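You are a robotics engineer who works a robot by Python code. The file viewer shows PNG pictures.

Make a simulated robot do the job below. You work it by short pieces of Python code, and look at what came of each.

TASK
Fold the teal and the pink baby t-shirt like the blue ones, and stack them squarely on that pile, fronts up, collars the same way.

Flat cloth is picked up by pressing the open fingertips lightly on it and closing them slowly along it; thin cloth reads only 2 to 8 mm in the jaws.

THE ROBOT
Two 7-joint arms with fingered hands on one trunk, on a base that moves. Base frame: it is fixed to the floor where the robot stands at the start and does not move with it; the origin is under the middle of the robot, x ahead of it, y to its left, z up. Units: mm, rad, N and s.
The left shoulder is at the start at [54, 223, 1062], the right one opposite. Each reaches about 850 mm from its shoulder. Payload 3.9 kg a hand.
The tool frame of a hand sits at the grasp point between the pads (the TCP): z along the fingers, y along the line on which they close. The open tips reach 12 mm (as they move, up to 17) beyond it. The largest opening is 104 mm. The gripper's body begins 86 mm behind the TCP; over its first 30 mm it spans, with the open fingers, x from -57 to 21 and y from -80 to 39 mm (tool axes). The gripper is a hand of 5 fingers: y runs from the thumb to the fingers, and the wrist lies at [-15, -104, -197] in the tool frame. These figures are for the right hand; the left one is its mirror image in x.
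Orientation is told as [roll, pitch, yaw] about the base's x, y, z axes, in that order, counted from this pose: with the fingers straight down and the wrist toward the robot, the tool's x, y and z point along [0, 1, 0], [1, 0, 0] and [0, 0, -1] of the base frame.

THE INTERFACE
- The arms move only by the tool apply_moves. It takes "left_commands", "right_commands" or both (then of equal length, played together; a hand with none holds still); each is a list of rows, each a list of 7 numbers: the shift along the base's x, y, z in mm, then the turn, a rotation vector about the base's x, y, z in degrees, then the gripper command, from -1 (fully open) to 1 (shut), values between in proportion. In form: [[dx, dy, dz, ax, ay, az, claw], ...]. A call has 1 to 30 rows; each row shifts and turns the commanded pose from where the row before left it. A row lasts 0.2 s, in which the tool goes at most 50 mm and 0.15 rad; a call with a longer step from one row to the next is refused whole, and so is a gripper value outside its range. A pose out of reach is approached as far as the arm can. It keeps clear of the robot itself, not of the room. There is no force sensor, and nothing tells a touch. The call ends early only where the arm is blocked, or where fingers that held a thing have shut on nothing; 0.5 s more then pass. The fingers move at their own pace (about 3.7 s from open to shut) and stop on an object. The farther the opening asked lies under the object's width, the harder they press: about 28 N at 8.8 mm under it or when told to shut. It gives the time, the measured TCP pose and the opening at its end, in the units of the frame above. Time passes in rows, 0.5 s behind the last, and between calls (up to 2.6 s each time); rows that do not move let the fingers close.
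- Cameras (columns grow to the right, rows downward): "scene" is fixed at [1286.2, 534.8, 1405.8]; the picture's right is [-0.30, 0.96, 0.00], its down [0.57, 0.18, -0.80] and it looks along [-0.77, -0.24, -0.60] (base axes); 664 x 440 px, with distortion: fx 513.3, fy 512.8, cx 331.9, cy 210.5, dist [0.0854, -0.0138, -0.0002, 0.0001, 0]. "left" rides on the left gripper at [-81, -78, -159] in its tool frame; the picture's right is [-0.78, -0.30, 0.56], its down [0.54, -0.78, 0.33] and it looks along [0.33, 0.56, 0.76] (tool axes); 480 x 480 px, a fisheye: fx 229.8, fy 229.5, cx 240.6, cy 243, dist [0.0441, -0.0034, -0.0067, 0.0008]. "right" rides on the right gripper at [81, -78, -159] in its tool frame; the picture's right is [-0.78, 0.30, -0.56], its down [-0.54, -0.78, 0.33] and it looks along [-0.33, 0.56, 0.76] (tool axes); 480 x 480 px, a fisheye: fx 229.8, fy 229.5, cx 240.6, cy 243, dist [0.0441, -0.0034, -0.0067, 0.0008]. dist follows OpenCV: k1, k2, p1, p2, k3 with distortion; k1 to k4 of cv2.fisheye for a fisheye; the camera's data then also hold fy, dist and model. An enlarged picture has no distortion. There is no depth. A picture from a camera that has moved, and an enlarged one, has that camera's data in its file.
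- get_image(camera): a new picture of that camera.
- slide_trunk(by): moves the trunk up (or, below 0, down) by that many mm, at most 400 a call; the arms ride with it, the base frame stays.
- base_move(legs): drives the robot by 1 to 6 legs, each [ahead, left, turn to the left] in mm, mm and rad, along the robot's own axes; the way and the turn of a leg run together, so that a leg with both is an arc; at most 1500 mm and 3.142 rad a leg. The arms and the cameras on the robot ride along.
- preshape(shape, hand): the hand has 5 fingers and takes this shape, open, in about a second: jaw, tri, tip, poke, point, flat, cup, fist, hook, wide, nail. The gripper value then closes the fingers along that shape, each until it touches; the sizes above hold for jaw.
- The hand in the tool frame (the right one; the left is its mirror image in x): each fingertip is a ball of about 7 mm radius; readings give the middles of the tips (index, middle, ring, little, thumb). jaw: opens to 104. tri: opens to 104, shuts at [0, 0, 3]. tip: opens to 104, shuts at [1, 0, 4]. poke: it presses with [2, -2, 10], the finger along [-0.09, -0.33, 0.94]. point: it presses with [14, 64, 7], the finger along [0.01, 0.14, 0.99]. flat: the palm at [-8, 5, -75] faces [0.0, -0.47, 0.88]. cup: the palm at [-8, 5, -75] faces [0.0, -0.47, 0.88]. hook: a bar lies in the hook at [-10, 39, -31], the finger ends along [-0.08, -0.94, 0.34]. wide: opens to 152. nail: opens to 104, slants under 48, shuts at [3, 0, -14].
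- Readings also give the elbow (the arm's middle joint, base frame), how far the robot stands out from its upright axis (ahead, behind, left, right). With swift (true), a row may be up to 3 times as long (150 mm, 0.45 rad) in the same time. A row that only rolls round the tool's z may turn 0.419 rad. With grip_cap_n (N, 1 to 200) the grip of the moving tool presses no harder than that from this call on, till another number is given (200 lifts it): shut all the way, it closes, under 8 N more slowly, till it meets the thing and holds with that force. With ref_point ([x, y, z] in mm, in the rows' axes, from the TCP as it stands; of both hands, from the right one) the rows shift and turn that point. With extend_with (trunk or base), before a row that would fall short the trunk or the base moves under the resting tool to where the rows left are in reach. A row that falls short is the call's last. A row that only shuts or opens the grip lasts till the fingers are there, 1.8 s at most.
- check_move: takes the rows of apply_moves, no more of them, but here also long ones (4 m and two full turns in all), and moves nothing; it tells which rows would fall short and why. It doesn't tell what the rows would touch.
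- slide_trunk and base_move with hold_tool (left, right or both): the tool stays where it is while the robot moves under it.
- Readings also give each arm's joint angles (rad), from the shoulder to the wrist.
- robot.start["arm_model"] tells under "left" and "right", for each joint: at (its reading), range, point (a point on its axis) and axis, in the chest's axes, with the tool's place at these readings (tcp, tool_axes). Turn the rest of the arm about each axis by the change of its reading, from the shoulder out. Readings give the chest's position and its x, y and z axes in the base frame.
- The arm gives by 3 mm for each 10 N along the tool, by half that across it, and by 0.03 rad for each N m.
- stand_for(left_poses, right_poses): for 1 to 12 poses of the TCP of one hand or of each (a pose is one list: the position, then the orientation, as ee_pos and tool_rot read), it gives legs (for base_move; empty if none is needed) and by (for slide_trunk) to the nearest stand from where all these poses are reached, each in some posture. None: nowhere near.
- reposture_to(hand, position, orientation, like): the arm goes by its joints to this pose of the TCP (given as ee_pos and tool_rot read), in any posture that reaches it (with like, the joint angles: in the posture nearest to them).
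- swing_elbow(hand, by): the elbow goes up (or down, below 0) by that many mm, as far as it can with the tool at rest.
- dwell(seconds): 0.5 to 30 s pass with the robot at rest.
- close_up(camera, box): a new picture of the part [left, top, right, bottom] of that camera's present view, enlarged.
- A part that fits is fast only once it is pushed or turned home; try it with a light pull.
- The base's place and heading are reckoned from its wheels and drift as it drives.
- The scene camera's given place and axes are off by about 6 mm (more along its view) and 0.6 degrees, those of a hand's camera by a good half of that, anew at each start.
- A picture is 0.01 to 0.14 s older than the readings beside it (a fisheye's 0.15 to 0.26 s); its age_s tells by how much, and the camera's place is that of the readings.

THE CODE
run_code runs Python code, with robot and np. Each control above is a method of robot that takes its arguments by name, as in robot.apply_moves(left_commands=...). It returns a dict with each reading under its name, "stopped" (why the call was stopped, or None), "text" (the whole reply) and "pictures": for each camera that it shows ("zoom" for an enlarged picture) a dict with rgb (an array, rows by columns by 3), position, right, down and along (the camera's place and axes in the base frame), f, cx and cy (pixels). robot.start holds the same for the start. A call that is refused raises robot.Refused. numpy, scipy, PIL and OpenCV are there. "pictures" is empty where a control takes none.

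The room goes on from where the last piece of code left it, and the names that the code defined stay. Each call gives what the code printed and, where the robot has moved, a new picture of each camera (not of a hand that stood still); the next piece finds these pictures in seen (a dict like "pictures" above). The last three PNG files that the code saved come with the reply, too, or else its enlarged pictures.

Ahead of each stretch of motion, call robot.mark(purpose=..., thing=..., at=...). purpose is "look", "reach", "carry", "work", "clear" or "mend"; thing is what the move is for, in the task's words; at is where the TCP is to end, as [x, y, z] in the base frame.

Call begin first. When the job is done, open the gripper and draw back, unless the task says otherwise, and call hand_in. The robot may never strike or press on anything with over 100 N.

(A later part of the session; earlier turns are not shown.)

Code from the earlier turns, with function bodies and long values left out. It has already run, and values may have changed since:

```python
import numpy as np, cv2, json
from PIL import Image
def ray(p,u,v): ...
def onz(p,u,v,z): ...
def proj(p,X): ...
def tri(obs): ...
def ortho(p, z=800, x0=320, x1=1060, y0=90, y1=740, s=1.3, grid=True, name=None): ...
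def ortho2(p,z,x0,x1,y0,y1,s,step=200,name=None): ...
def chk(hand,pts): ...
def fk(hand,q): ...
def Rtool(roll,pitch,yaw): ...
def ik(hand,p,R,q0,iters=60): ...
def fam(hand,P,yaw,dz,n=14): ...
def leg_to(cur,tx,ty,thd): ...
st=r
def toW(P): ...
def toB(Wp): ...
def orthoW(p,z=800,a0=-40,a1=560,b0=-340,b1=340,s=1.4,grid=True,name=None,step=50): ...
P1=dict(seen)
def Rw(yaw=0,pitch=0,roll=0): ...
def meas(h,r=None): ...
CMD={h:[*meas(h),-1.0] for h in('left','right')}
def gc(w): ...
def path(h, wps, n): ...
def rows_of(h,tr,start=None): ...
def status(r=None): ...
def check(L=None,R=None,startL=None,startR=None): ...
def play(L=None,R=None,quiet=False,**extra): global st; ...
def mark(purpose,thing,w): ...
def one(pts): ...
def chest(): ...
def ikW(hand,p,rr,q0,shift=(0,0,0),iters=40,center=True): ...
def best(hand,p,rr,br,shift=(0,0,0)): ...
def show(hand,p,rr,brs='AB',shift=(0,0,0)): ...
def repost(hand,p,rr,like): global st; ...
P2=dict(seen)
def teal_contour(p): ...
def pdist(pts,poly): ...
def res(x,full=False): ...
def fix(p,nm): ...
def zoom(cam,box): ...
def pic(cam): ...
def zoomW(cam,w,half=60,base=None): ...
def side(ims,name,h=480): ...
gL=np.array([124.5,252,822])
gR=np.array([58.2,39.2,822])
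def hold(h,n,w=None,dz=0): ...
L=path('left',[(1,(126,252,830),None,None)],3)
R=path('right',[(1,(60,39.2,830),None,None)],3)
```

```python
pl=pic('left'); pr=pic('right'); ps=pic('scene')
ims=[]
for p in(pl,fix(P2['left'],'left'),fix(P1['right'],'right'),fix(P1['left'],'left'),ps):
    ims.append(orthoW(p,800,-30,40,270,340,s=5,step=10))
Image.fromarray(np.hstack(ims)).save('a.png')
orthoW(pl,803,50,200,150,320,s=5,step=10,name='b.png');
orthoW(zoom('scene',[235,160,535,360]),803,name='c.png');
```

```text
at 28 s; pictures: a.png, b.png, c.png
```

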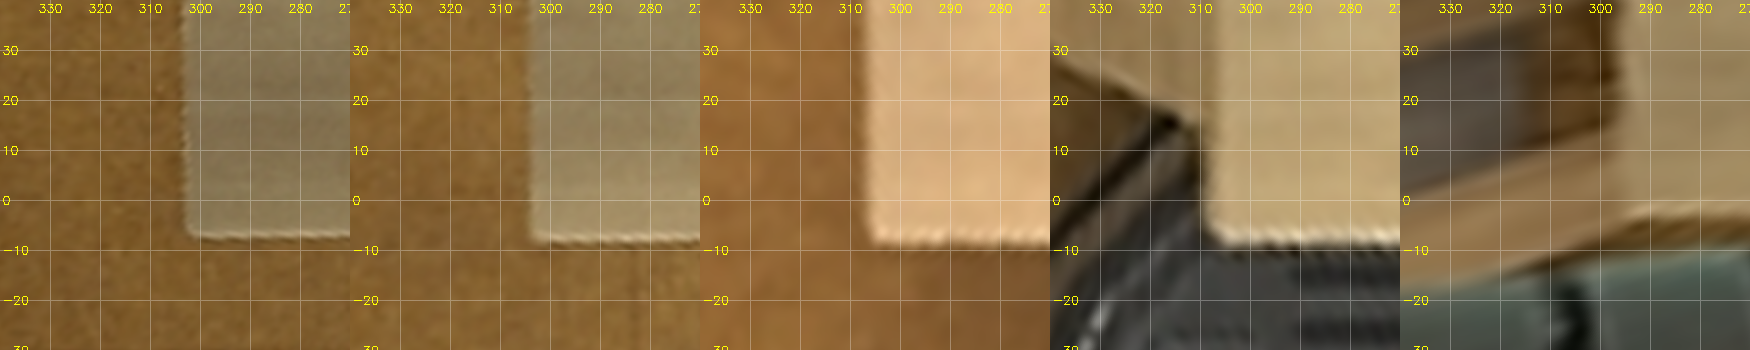

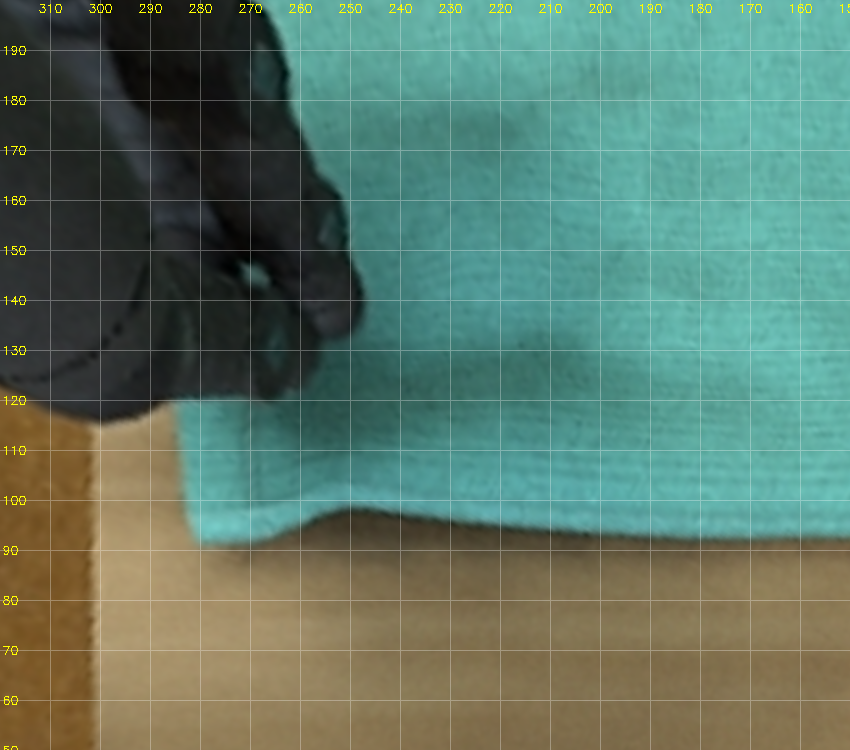

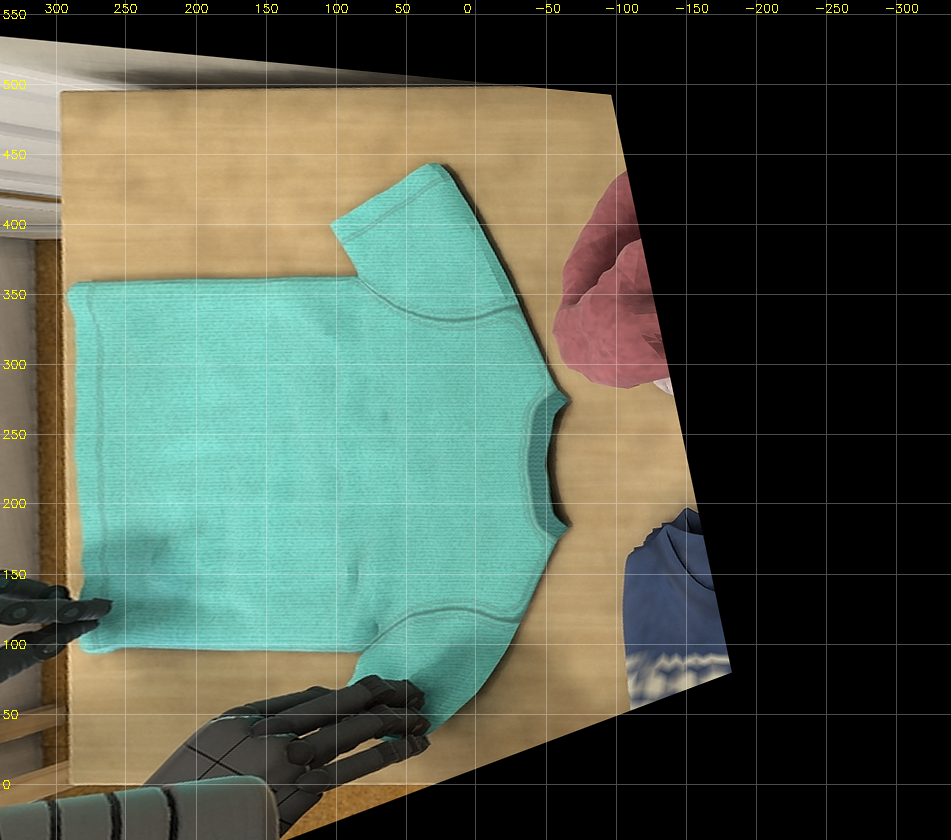

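```python
TZ=795.0
def pinch_pose(F,yaw,D,dh,pin='finger'):
    # F: centre of the pinning tip (a,b,z); dh: height of finger tips over thumb tip
    p=np.degrees(np.arcsin(np.clip((dh+0.7)/D,-0.45,0.45))); R=Rw(yaw,-p,0)
    ty=R.apply([1,0,0]); tz=R.apply([0,0,-1])
    P=np.array(F,float)-(D/2*ty+4.1*tz if pin=='finger' else -D/2*ty+3.4*tz)
    return P,R
def pinch_traj(F,yaw,w0,dh,pin='finger',wend=8,step=4.5):
    tr=[]; n=int(np.ceil((w0-wend)/step-1e-6)); n=max(1,int((w0-wend)//step))
    for w in np.linspace(w0,wend,n+1)[1:]:
        P,R=pinch_pose(F,yaw,w+14,dh,pin); tr.append((P,R,gc(w)))
    tr+= [(P,R,1.0)]*2
    return tr
F=np.array([136,250,806.5])
P,R_=pinch_pose(F,0,56,6.5)
L=path('left',[(0.7,P+[0,0,16],R_,42),(1,P,R_,42)],12)
mark('mend','teal t-shirt, near hem corner',P)
if check(L=L): play(L=L,grip_cap_n=15)
print(st['left_fingertips'])
side([zoomW('left',(110,250,800),70),zoomW('scene',(110,240,810),35)],'a.png')
```

```text
['every row is in reach']
["left joints allow a turn about the tool's z of: [1.396, -0.873]"]
left W [106.5 248.8 814.8] ypr [-0.1 -7.  -0.3] err [-1.2 -1.2  7.8] w 43.3 elb [ -80.  554. 1060.] q [ 0.8   1.   -1.58  2.35 -0.   -1.34  1.57]
right W [ 58.9  39.3 830.4] ypr [-28.   -0.1   0.1] err [-1.1  0.1  0.4] w 0.9 elb [ 109. -172. 1123.] q [ 1.39  0.11 -2.06  2.15  0.81 -1.86  2.66]
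t 30.6 stopped None
[[-5.7, 28.2, 4.3], [11.1, 27.8, 3.9], [26.4, 28.6, 0.4], [42.8, 29.4, -11.6], [1.3, -28.5, 2.4]]
at 31 s; pictures: scene, left, a.png
```

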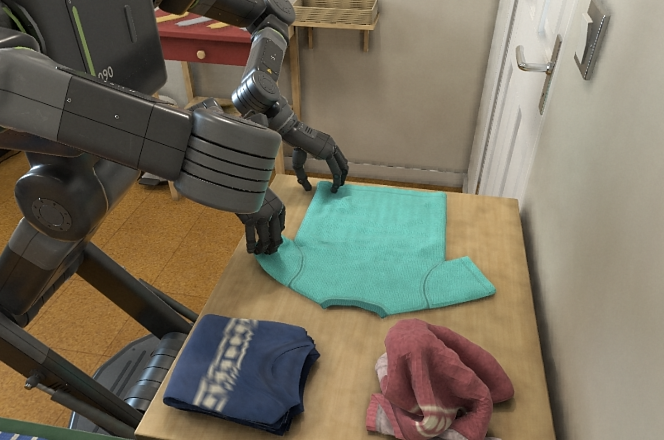

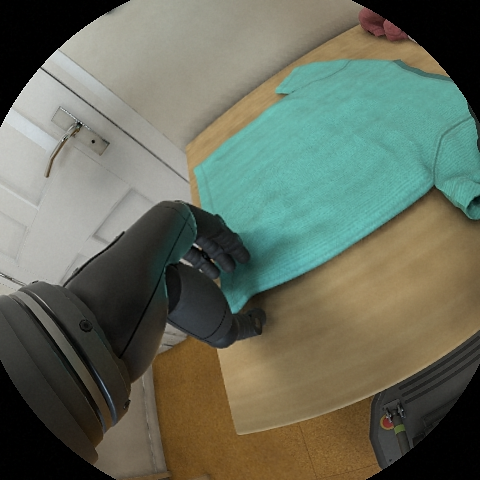

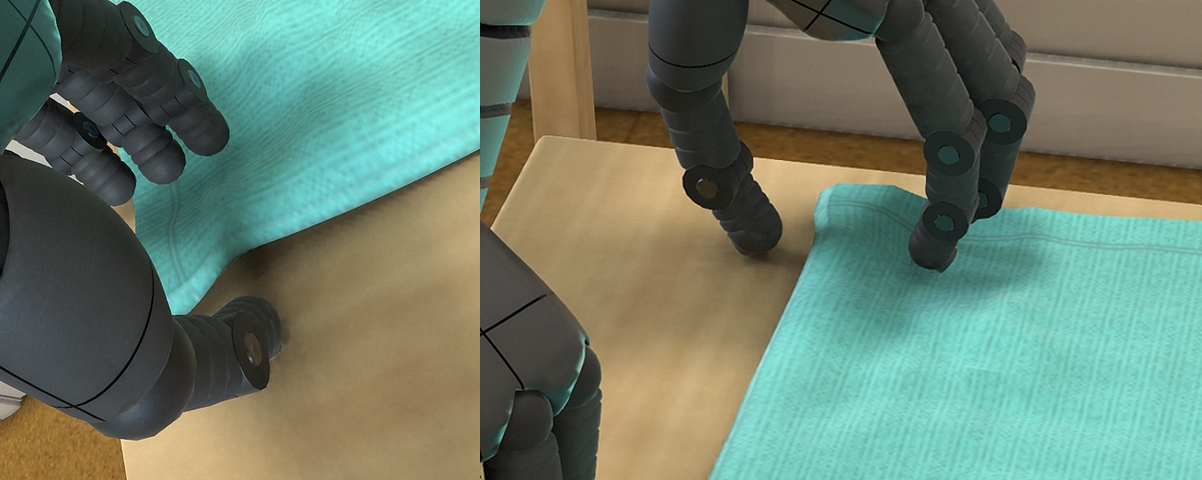

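```python
ZC=809.0   # height of a tip's centre when it touches the table
F=np.array([136,250,ZC-2.0])
P,R_=pinch_pose(F,0,56,1.0)
L=path('left',[(1,P,R_,42)],3)+pinch_traj(F,0,42,0.8,step=3.3,wend=12)
play(L=L,grip_cap_n=15)
print(st['left_fingertips'])
side([zoomW('left',(120,250,800),60),zoomW('scene',(110,240,810),35)],'a.png')
```

```text
["left joints allow a turn about the tool's z of: [1.047, -0.873]"]
left W [122.3 250.6 811.8] ypr [-0.2 -3.3 -0.1] err [-0.5  0.6  1.5] w 9.7 elb [ -71.  551. 1064.] q [ 0.84  0.98 -1.54  2.3   0.14 -1.31  1.51]
right W [ 59.8  39.3 830.3] ypr [-28.    0.    0.1] err [-0.2  0.1  0.3] w 0.9 elb [ 109. -173. 1123.] q [ 1.39  0.11 -2.06  2.15  0.81 -1.86  2.66]
t 34.1 stopped None
[[-6.2, 12.1, 2.4], [10.6, 10.0, 1.6], [27.4, 8.4, 0.2], [43.7, 10.1, -12.2], [-1.8, -2.1, -0.4]]
at 34 s; pictures: scene, left, a.png
```

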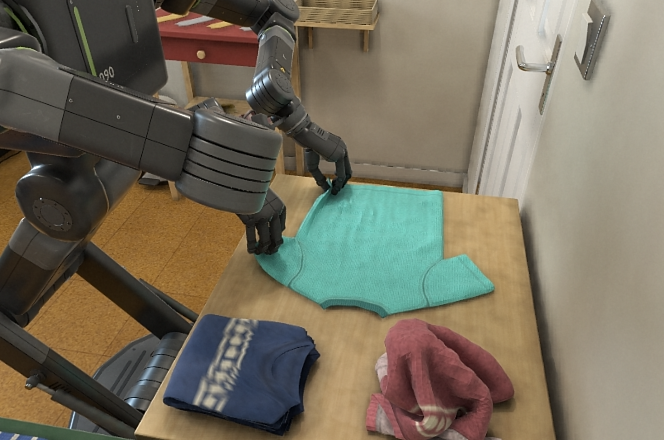

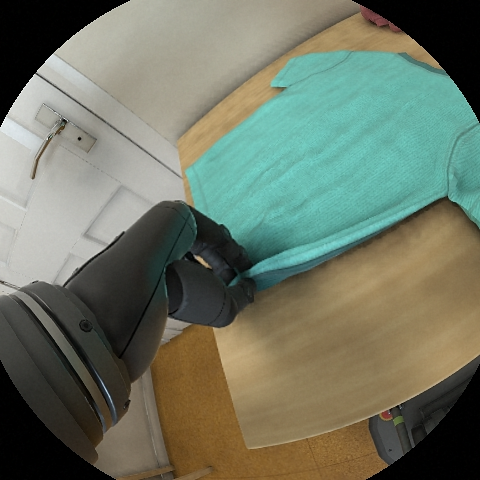

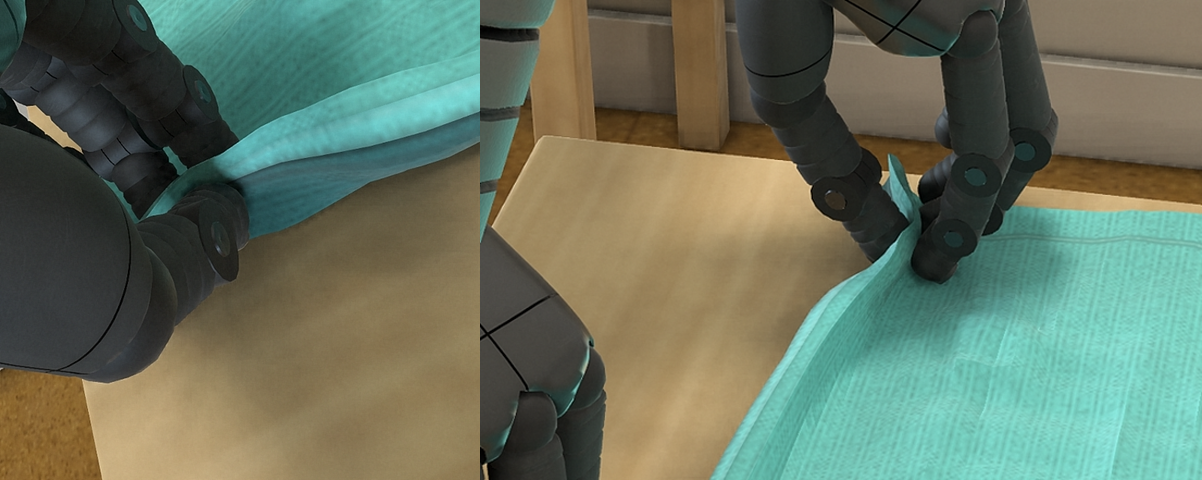

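```python
L=path('left',[(0.25,(127,250,826),(0,-2),None),(0.55,(150,250,840),(0,6),None),(0.8,(170,250,834),(0,14),None),(1,(180,250,824),(0,20),None)],18)
R=path('right',[(0.25,(85,39,872),(-16,0),None),(0.55,(155,39,895),(0,4),None),(0.8,(222,40,868),(16,10),None),(1,(254,40,828),(26,15),None)],18)
mark('work','teal t-shirt, fold near side',(254,40,828))
if check(L,R): play(L,R)
zs=zoom('scene',[235,160,535,360]); side([zs],'a.png',700)
side([zoomW('left',(170,220,810),90),zoomW('right',(220,60,810),90)],'b.png')
```

```text
['every row is in reach']
["left joints allow a turn about the tool's z of: [3.491, -2.269]", "right joints allow a turn about the tool's z of: [2.094, -1.745]"]
left W [180.  250.  824.4] ypr [-0.2 19.9 -0.3] err [-0.  -0.   0.4] w 7.8 elb [ -10.  521. 1089.] q [ 1.09  0.84 -1.44  1.92  0.9  -1.32  1.13]
right W [254.7  39.6 828. ] ypr [26.1 14.9  0.1] err [ 0.7 -0.4  0. ] w 0.9 elb [ 107. -239. 1193.] q [ 1.6   0.32 -2.08  1.54  1.22 -0.82  1.  ]
t 38.6 stopped None
at 39 s; pictures: scene, right, left, a.png, b.png
```

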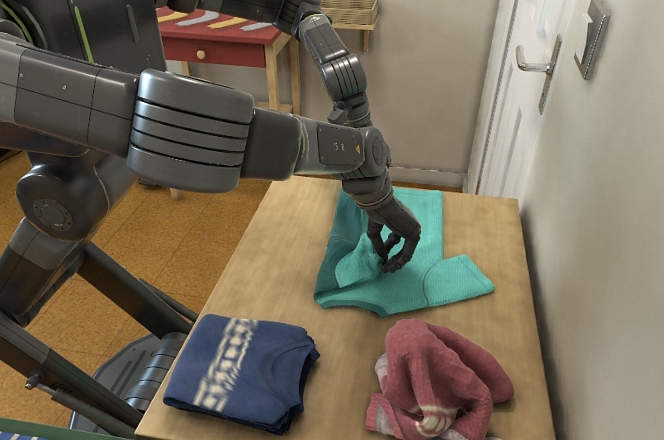

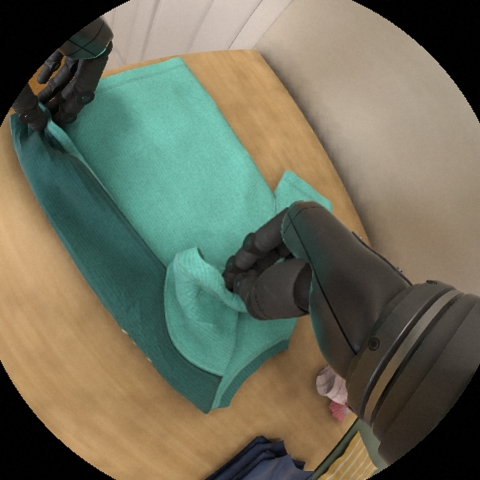

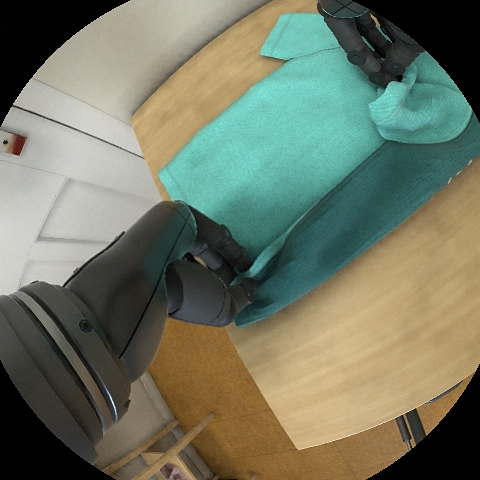

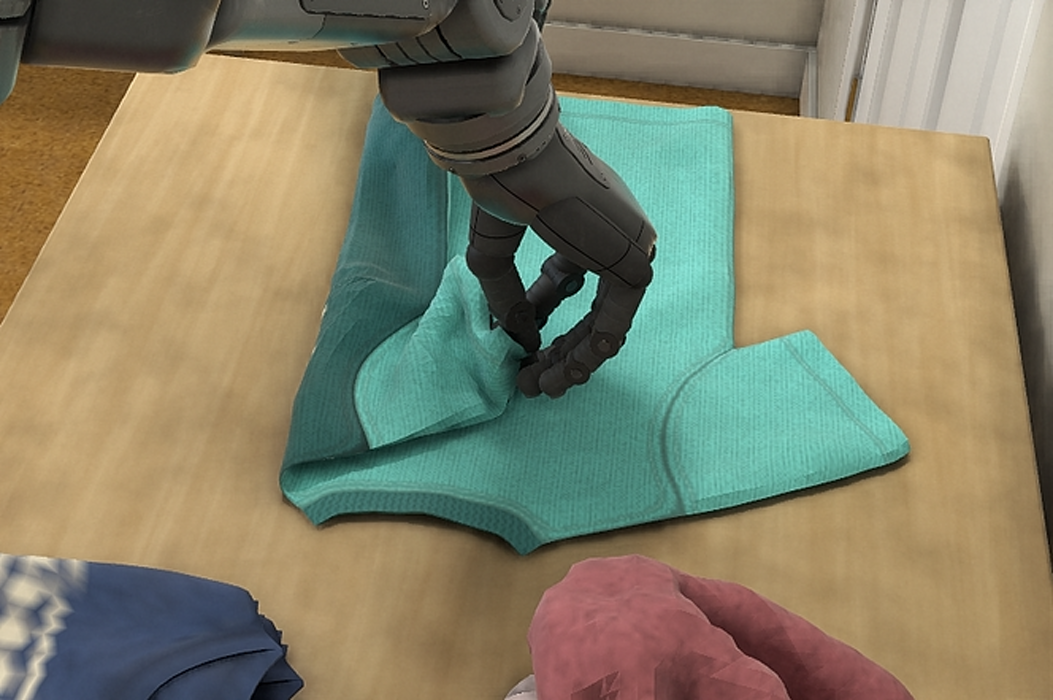

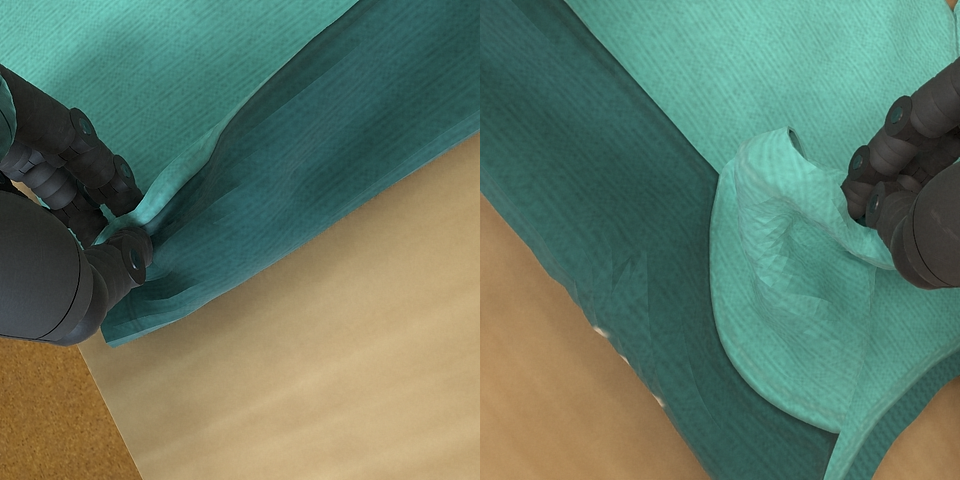

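```python
def top(name='a.png',cams=('scene','right','left'),z=803,**kw):
    kw={**dict(a0=0,a1=500,b0=-130,b1=320,s=1.3),**kw}
    ims=[orthoW(zoom('scene',[130,160,560,440]) if c=='scene' else pic(c),z,**kw) for c in cams]
    Image.fromarray(np.hstack(ims)).save(name)
top()
```

```text
at 39 s; pictures: a.png
```

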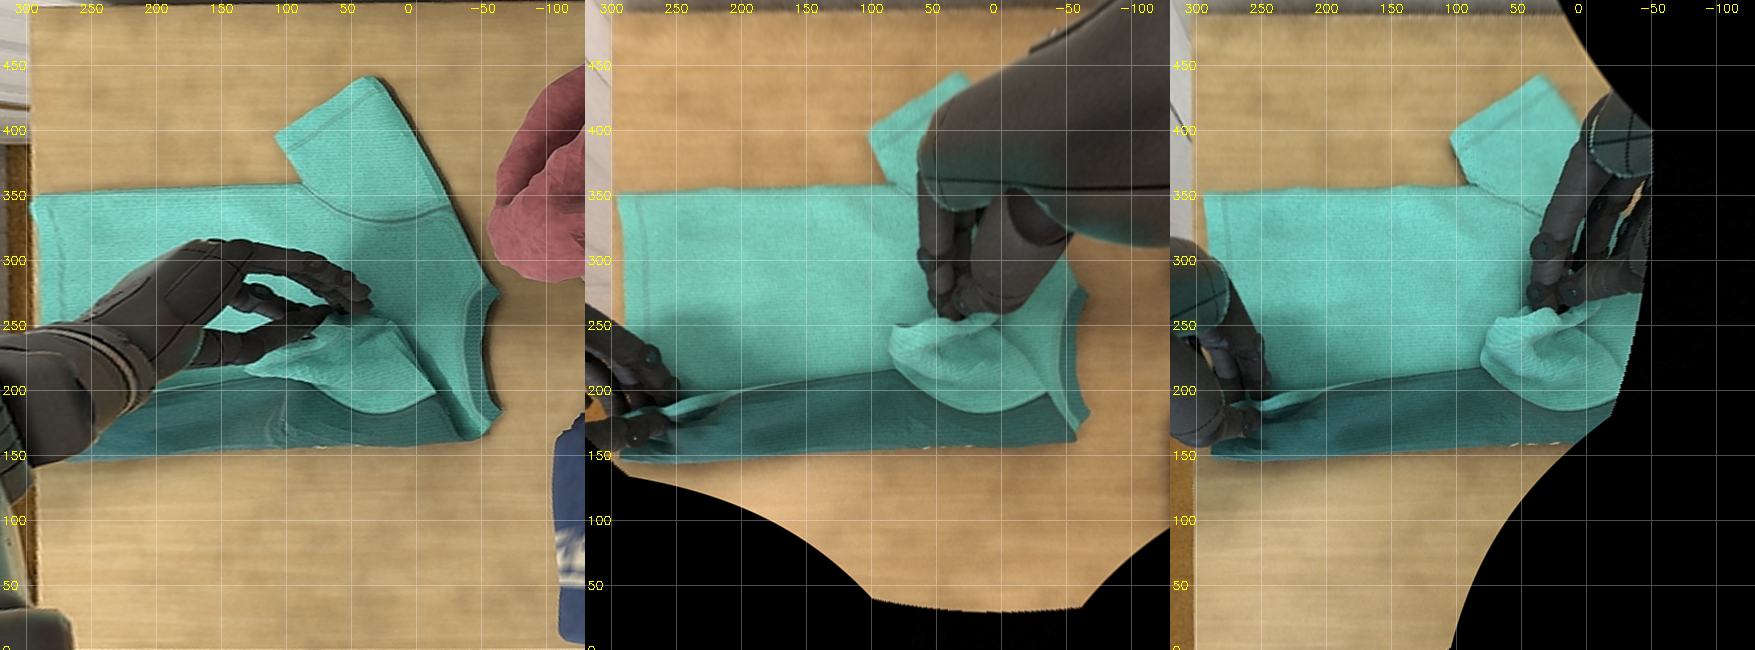

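```python
L=path('left',[(0.45,(196,250,820),(0,16),28),(0.7,(215,250,838),(0,10),36),(1,(260,250,870),(0,4),42)],14)
R=path('right',[(0.45,(266,46,826),(26,14),28),(0.7,(280,52,848),(27,10),36),(1,(320,55,880),(28,4),42)],14)
mark('clear','teal t-shirt, near side',(320,55,880))
if check(L,R): play(L,R)
top()
zs=zoom('scene',[235,160,535,360]); side([zs],'b.png',700)
```

```text
['every row is in reach']
["left joints allow a turn about the tool's z of: [3.491, -2.269]", "right joints allow a turn about the tool's z of: [1.92, -1.571]"]
left W [260.  250.7 869.9] ypr [-0.1  4.   0. ] err [-0.   0.7 -0.1] w 41.6 elb [1.000e+00 5.170e+02 1.102e+03] q [ 1.15  0.82 -1.41  1.89  0.71 -1.24  1.15]
right W [321.1  55.7 880.2] ypr [28.2  4.1 -0.1] err [1.1 0.7 0.2] w 42.2 elb [ 107. -239. 1209.] q [ 1.65  0.32 -2.02  1.46  1.18 -0.72  0.93]
t 42.0 stopped None
at 42 s; pictures: scene, right, left, a.png, b.png
```

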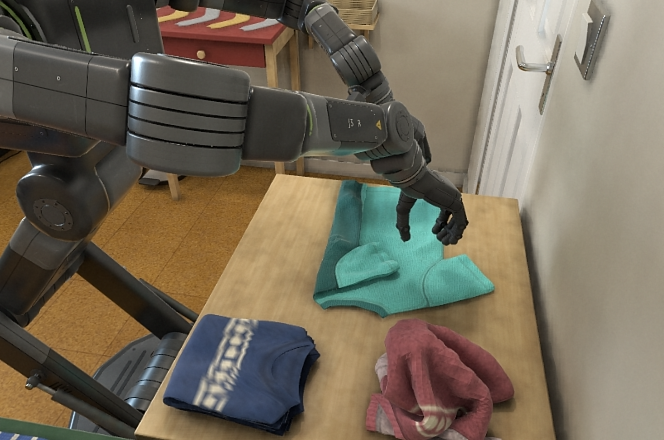

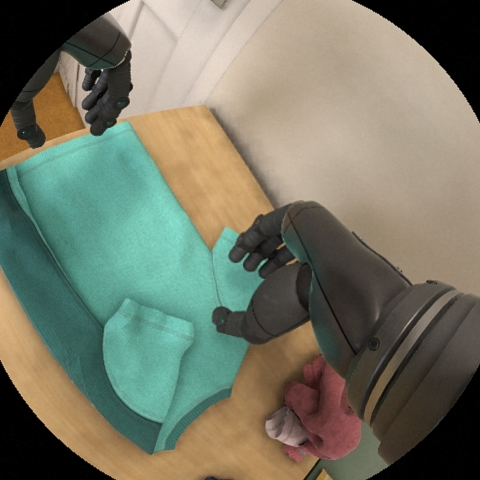

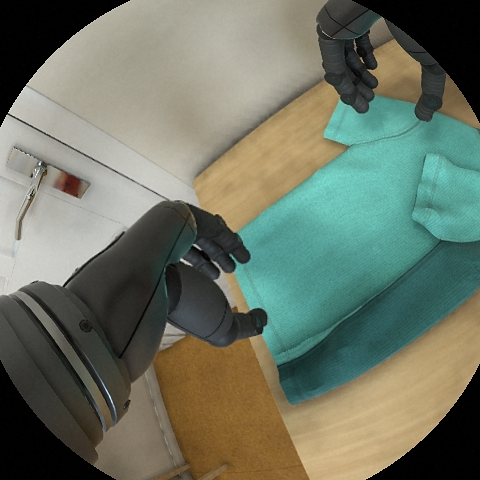

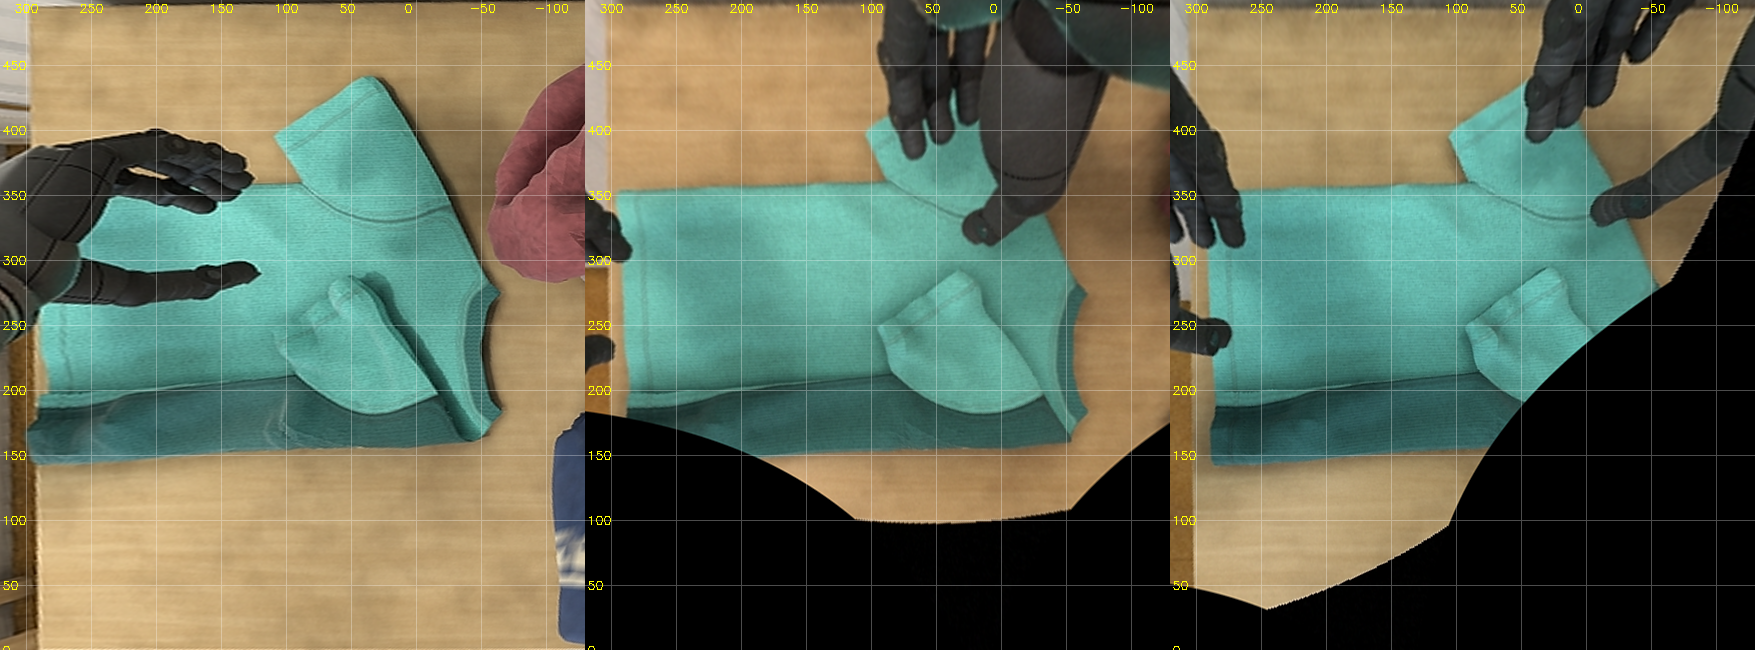

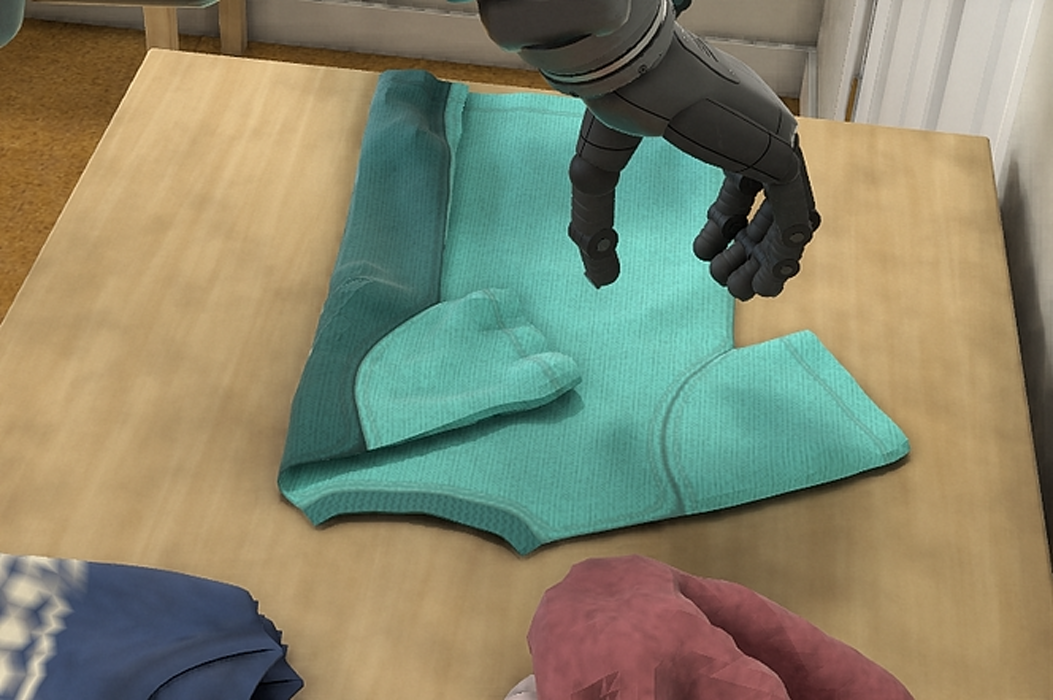

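```python
FL=np.array([313,252,ZC-2.0]); FR=np.array([393,47,ZC-2.0])
PL,RL=pinch_pose(FL,0,56,-0.8,'thumb'); PR,RR_=pinch_pose(FR,31,56,-0.8,'thumb')
L=path('left',[(0.65,PL+[-3,0,20],RL,42),(1,PL,RL,42)],9)+hold('left',0); R=path('right',[(0.65,PR+[-3,0,20],RR_,42),(1,PR,RR_,42)],9)
L+=[L[-1]]; R+=[R[-1]]
mark('reach','teal t-shirt, far edge',PR)
if check(L,R): play(L,R,grip_cap_n=15)
print(st['left_fingertips'],st['right_fingertips'])
side([zoomW('left',PL-[0,0,8],60),zoomW('right',PR-[0,0,8],60)],'a.png')
side([zoomW('scene',(380,150,820),55)],'b.png',600)
```

```text
['every row is in reach']
["left joints allow a turn about the tool's z of: [1.745, -1.92]", "right joints allow a turn about the tool's z of: [0.0, 0.0]"]
left W [341.3 252.4 812.3] ypr [-0.1  0.2 -0.1] err [0.2 0.4 2. ] w 42.6 elb [  26.  475. 1075.] q [ 1.11  0.66 -1.43  1.5   0.64 -1.    1.06]
right W [418.   61.9 812.6] ypr [30.9  0.5 -0.1] err [1.  0.5 2.3] w 43.1 elb [ 110. -169. 1127.] q [ 1.39  0.1  -1.91  0.78  1.49 -0.55  0.3 ]
t 44.6 stopped None
[[-6.2, 27.3, 3.8], [11.6, 27.3, 3.6], [27.1, 29.0, -0.5], [42.3, 29.7, -12.6], [1.0, -29.1, 3.1]] [[5.8, 27.4, 4.3], [-11.0, 28.1, 3.7], [-26.9, 28.8, 0.5], [-42.3, 30.6, -11.9], [0.4, -29.1, 3.3]]
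at 45 s; pictures: scene, right, left, a.png, b.png
```

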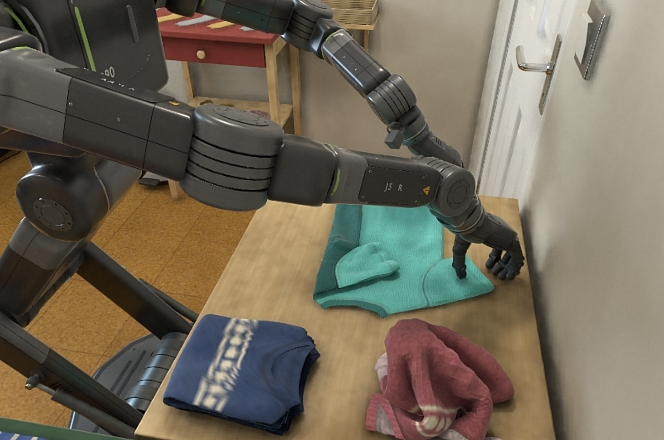

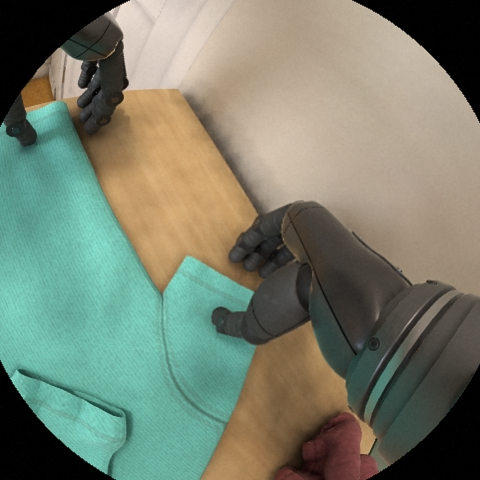

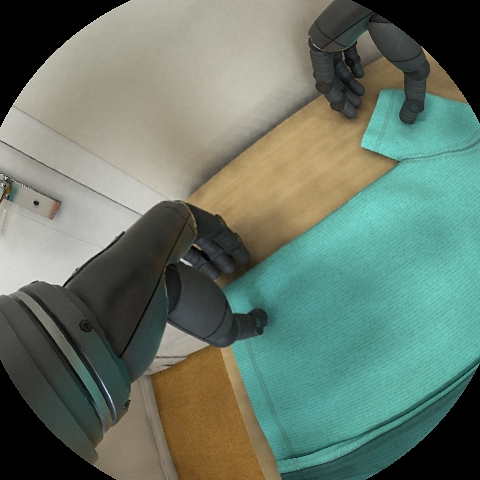

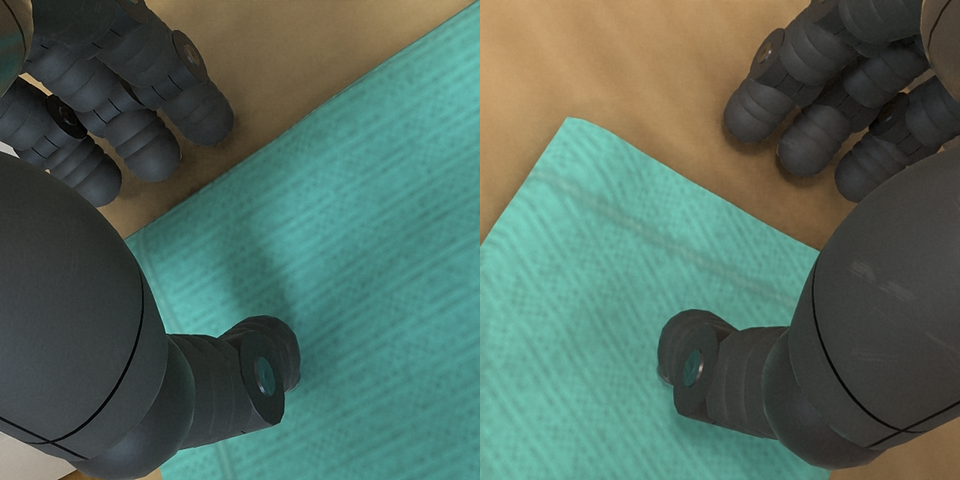

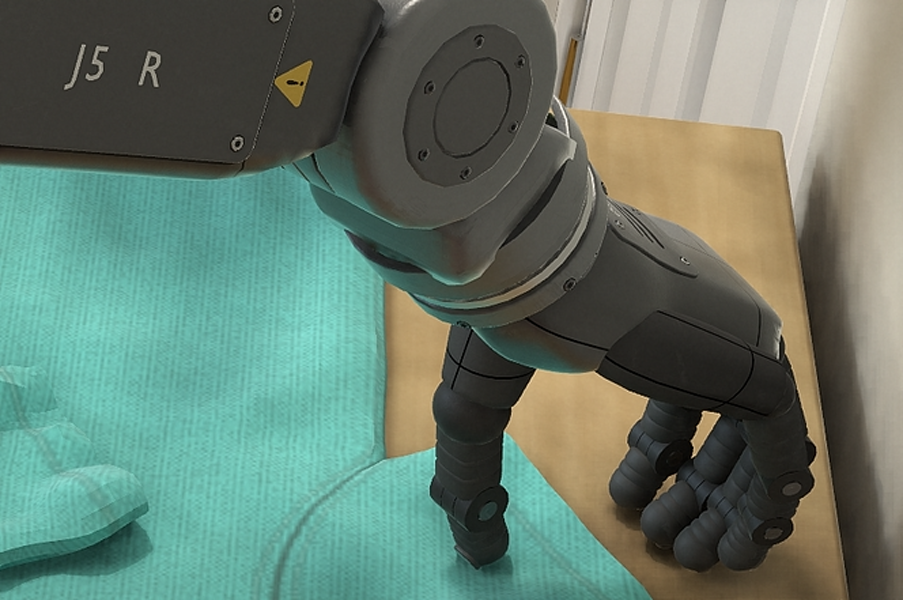

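```python
L=pinch_traj(FL,0,42,-0.5,'thumb',step=3.3,wend=12); R=pinch_traj(FR,31,42,-0.5,'thumb',step=3.3,wend=12)
mark('work','teal t-shirt, pinch far edge',R[-1][0])
play(L,R,grip_cap_n=15)
print(st['left_fingertips'],st['right_fingertips'])
side([zoomW('left',L[-1][0]-[0,0,5],60),zoomW('right',R[-1][0]-[0,0,5],60)],'a.png')
side([zoomW('scene',(380,150,820),55)],'b.png',600)
```

```text
["left joints allow a turn about the tool's z of: [1.92, -2.094]", "right joints allow a turn about the tool's z of: [0.0, 0.0]"]
left W [325.8 252.5 811.6] ypr [ 0.  -0.3 -0.1] err [-0.2  0.5  1.1] w 8.9 elb [  17.  484. 1073.] q [ 1.08  0.69 -1.43  1.58  0.59 -1.02  1.1 ]
right W [404.9  54.5 811.5] ypr [30.9 -0.6  0. ] err [0.8 0.8 1. ] w 9.1 elb [ 111. -191. 1138.] q [ 1.43  0.17 -1.99  0.93  1.4  -0.49  0.46]
t 47.7 stopped None
[[-5.5, 12.9, 4.9], [11.5, 11.7, 2.1], [28.0, 6.7, 0.2], [42.2, 9.3, -12.3], [-1.4, -3.4, 0.4]] [[5.9, 9.9, 3.0], [-11.2, 8.8, 2.3], [-27.4, 7.5, 1.2], [-41.9, 9.1, -12.0], [1.4, -2.8, 0.1]]
at 48 s; pictures: scene, right, left, a.png, b.png
```

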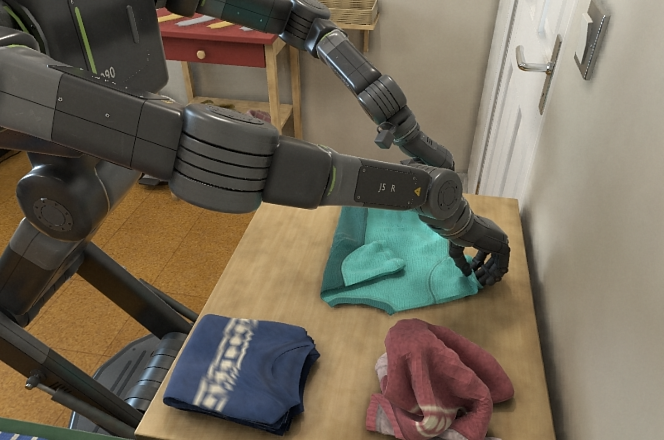

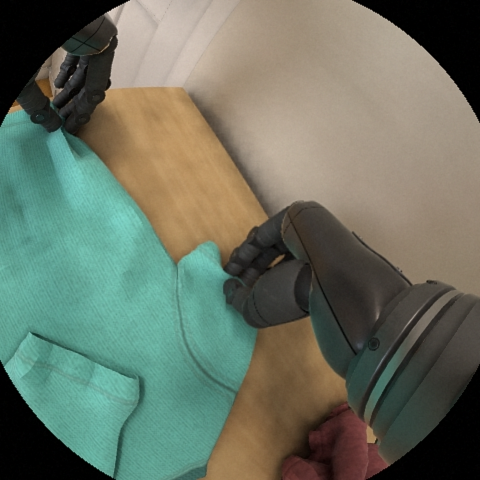

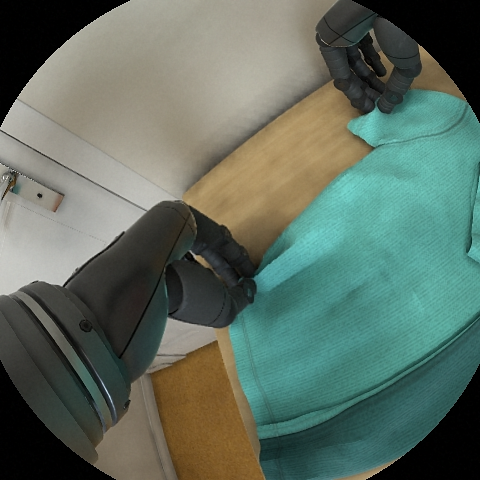

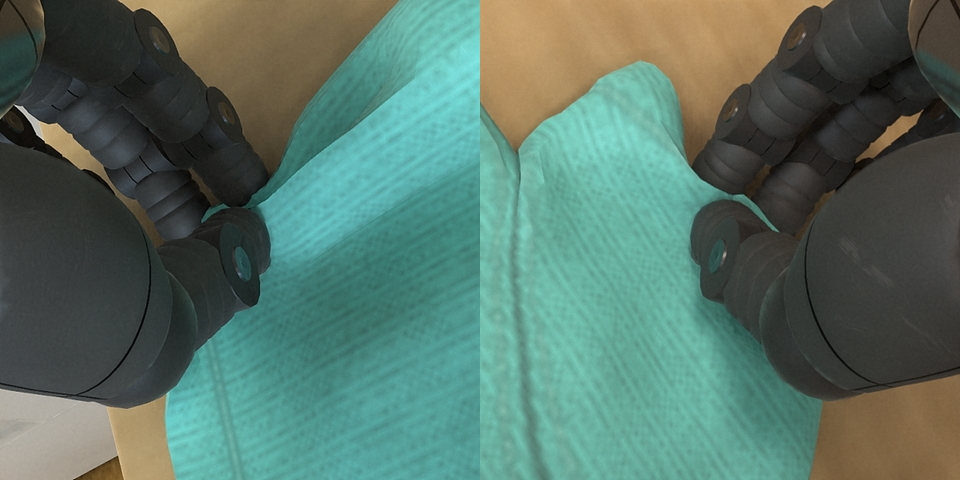

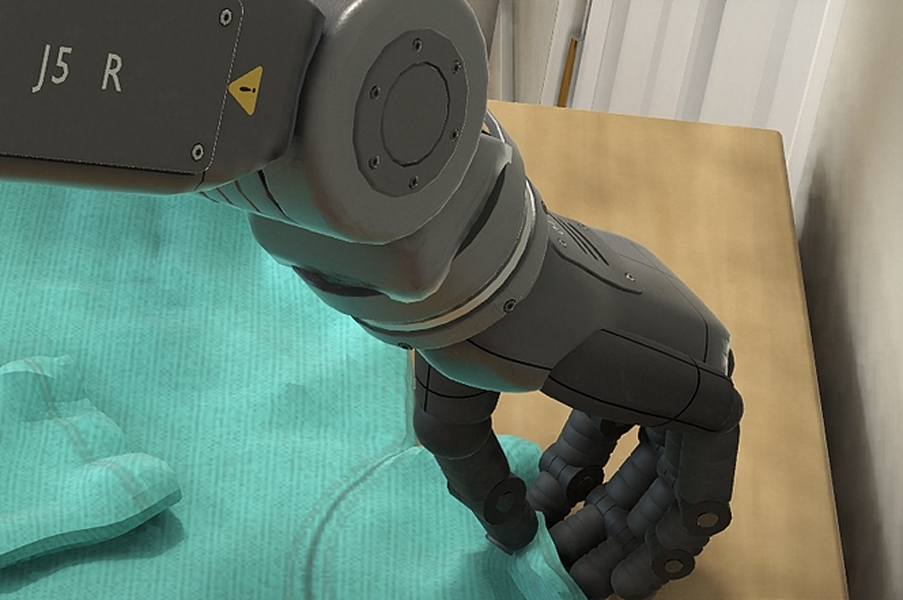

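```python
top()
```

```text
at 48 s; pictures: a.png
```

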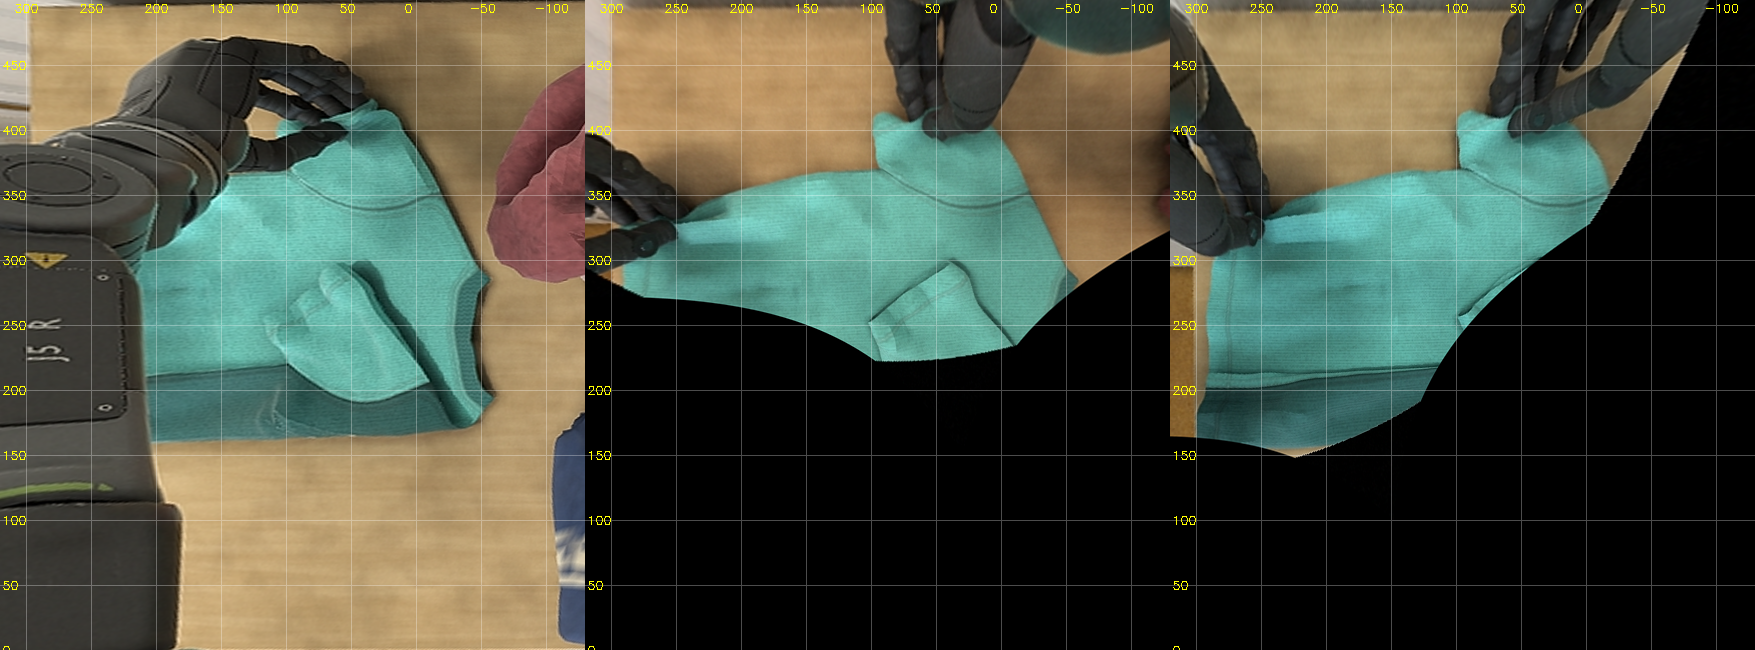

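```python
L=path('left',[(0.25,(323,252,828),(0,-4),None),(0.55,(305,252,840),(0,-12),None),(0.8,(287,252,835),(0,-20),None),(1,(277,252,825),(0,-26),None)],18)
R=path('right',[(0.25,(383,54,868),(17,-2),None),(0.55,(318,53,892),(0,-6),None),(0.8,(255,53,870),(-16,-10),None),(1,(224,53,836),(-26,-14),None)],18)
mark('work','teal t-shirt, fold far side',(224,53,836))
if check(L,R): play(L,R)
top()
zs=zoom('scene',[235,160,535,360]); side([zs],'b.png',700)
side([zoomW('left',(280,240,810),70),zoomW('right',(240,60,810),90)],'c.png')
```

```text
['every row is in reach']
["left joints allow a turn about the tool's z of: [4.887, -1.047]", "right joints allow a turn about the tool's z of: [1.047, -1.745]"]
left W [276.  251.8 825.1] ypr [  0.  -25.9  -0.1] err [-1.  -0.2  0.1] w 7.0 elb [ -49.  521. 1038.] q [ 0.81  0.84 -1.42  1.92 -0.23 -1.06  1.58]
right W [224.8  52.8 836.3] ypr [-26.  -14.   -0.2] err [ 0.8 -0.2  0.3] w 3.6 elb [ 113. -164. 1143.] q [ 1.44  0.08 -2.06  1.73  0.64 -1.7   2.33]
t 51.9 stopped None
at 52 s; pictures: scene, right, left, a.png, b.png, c.png
```

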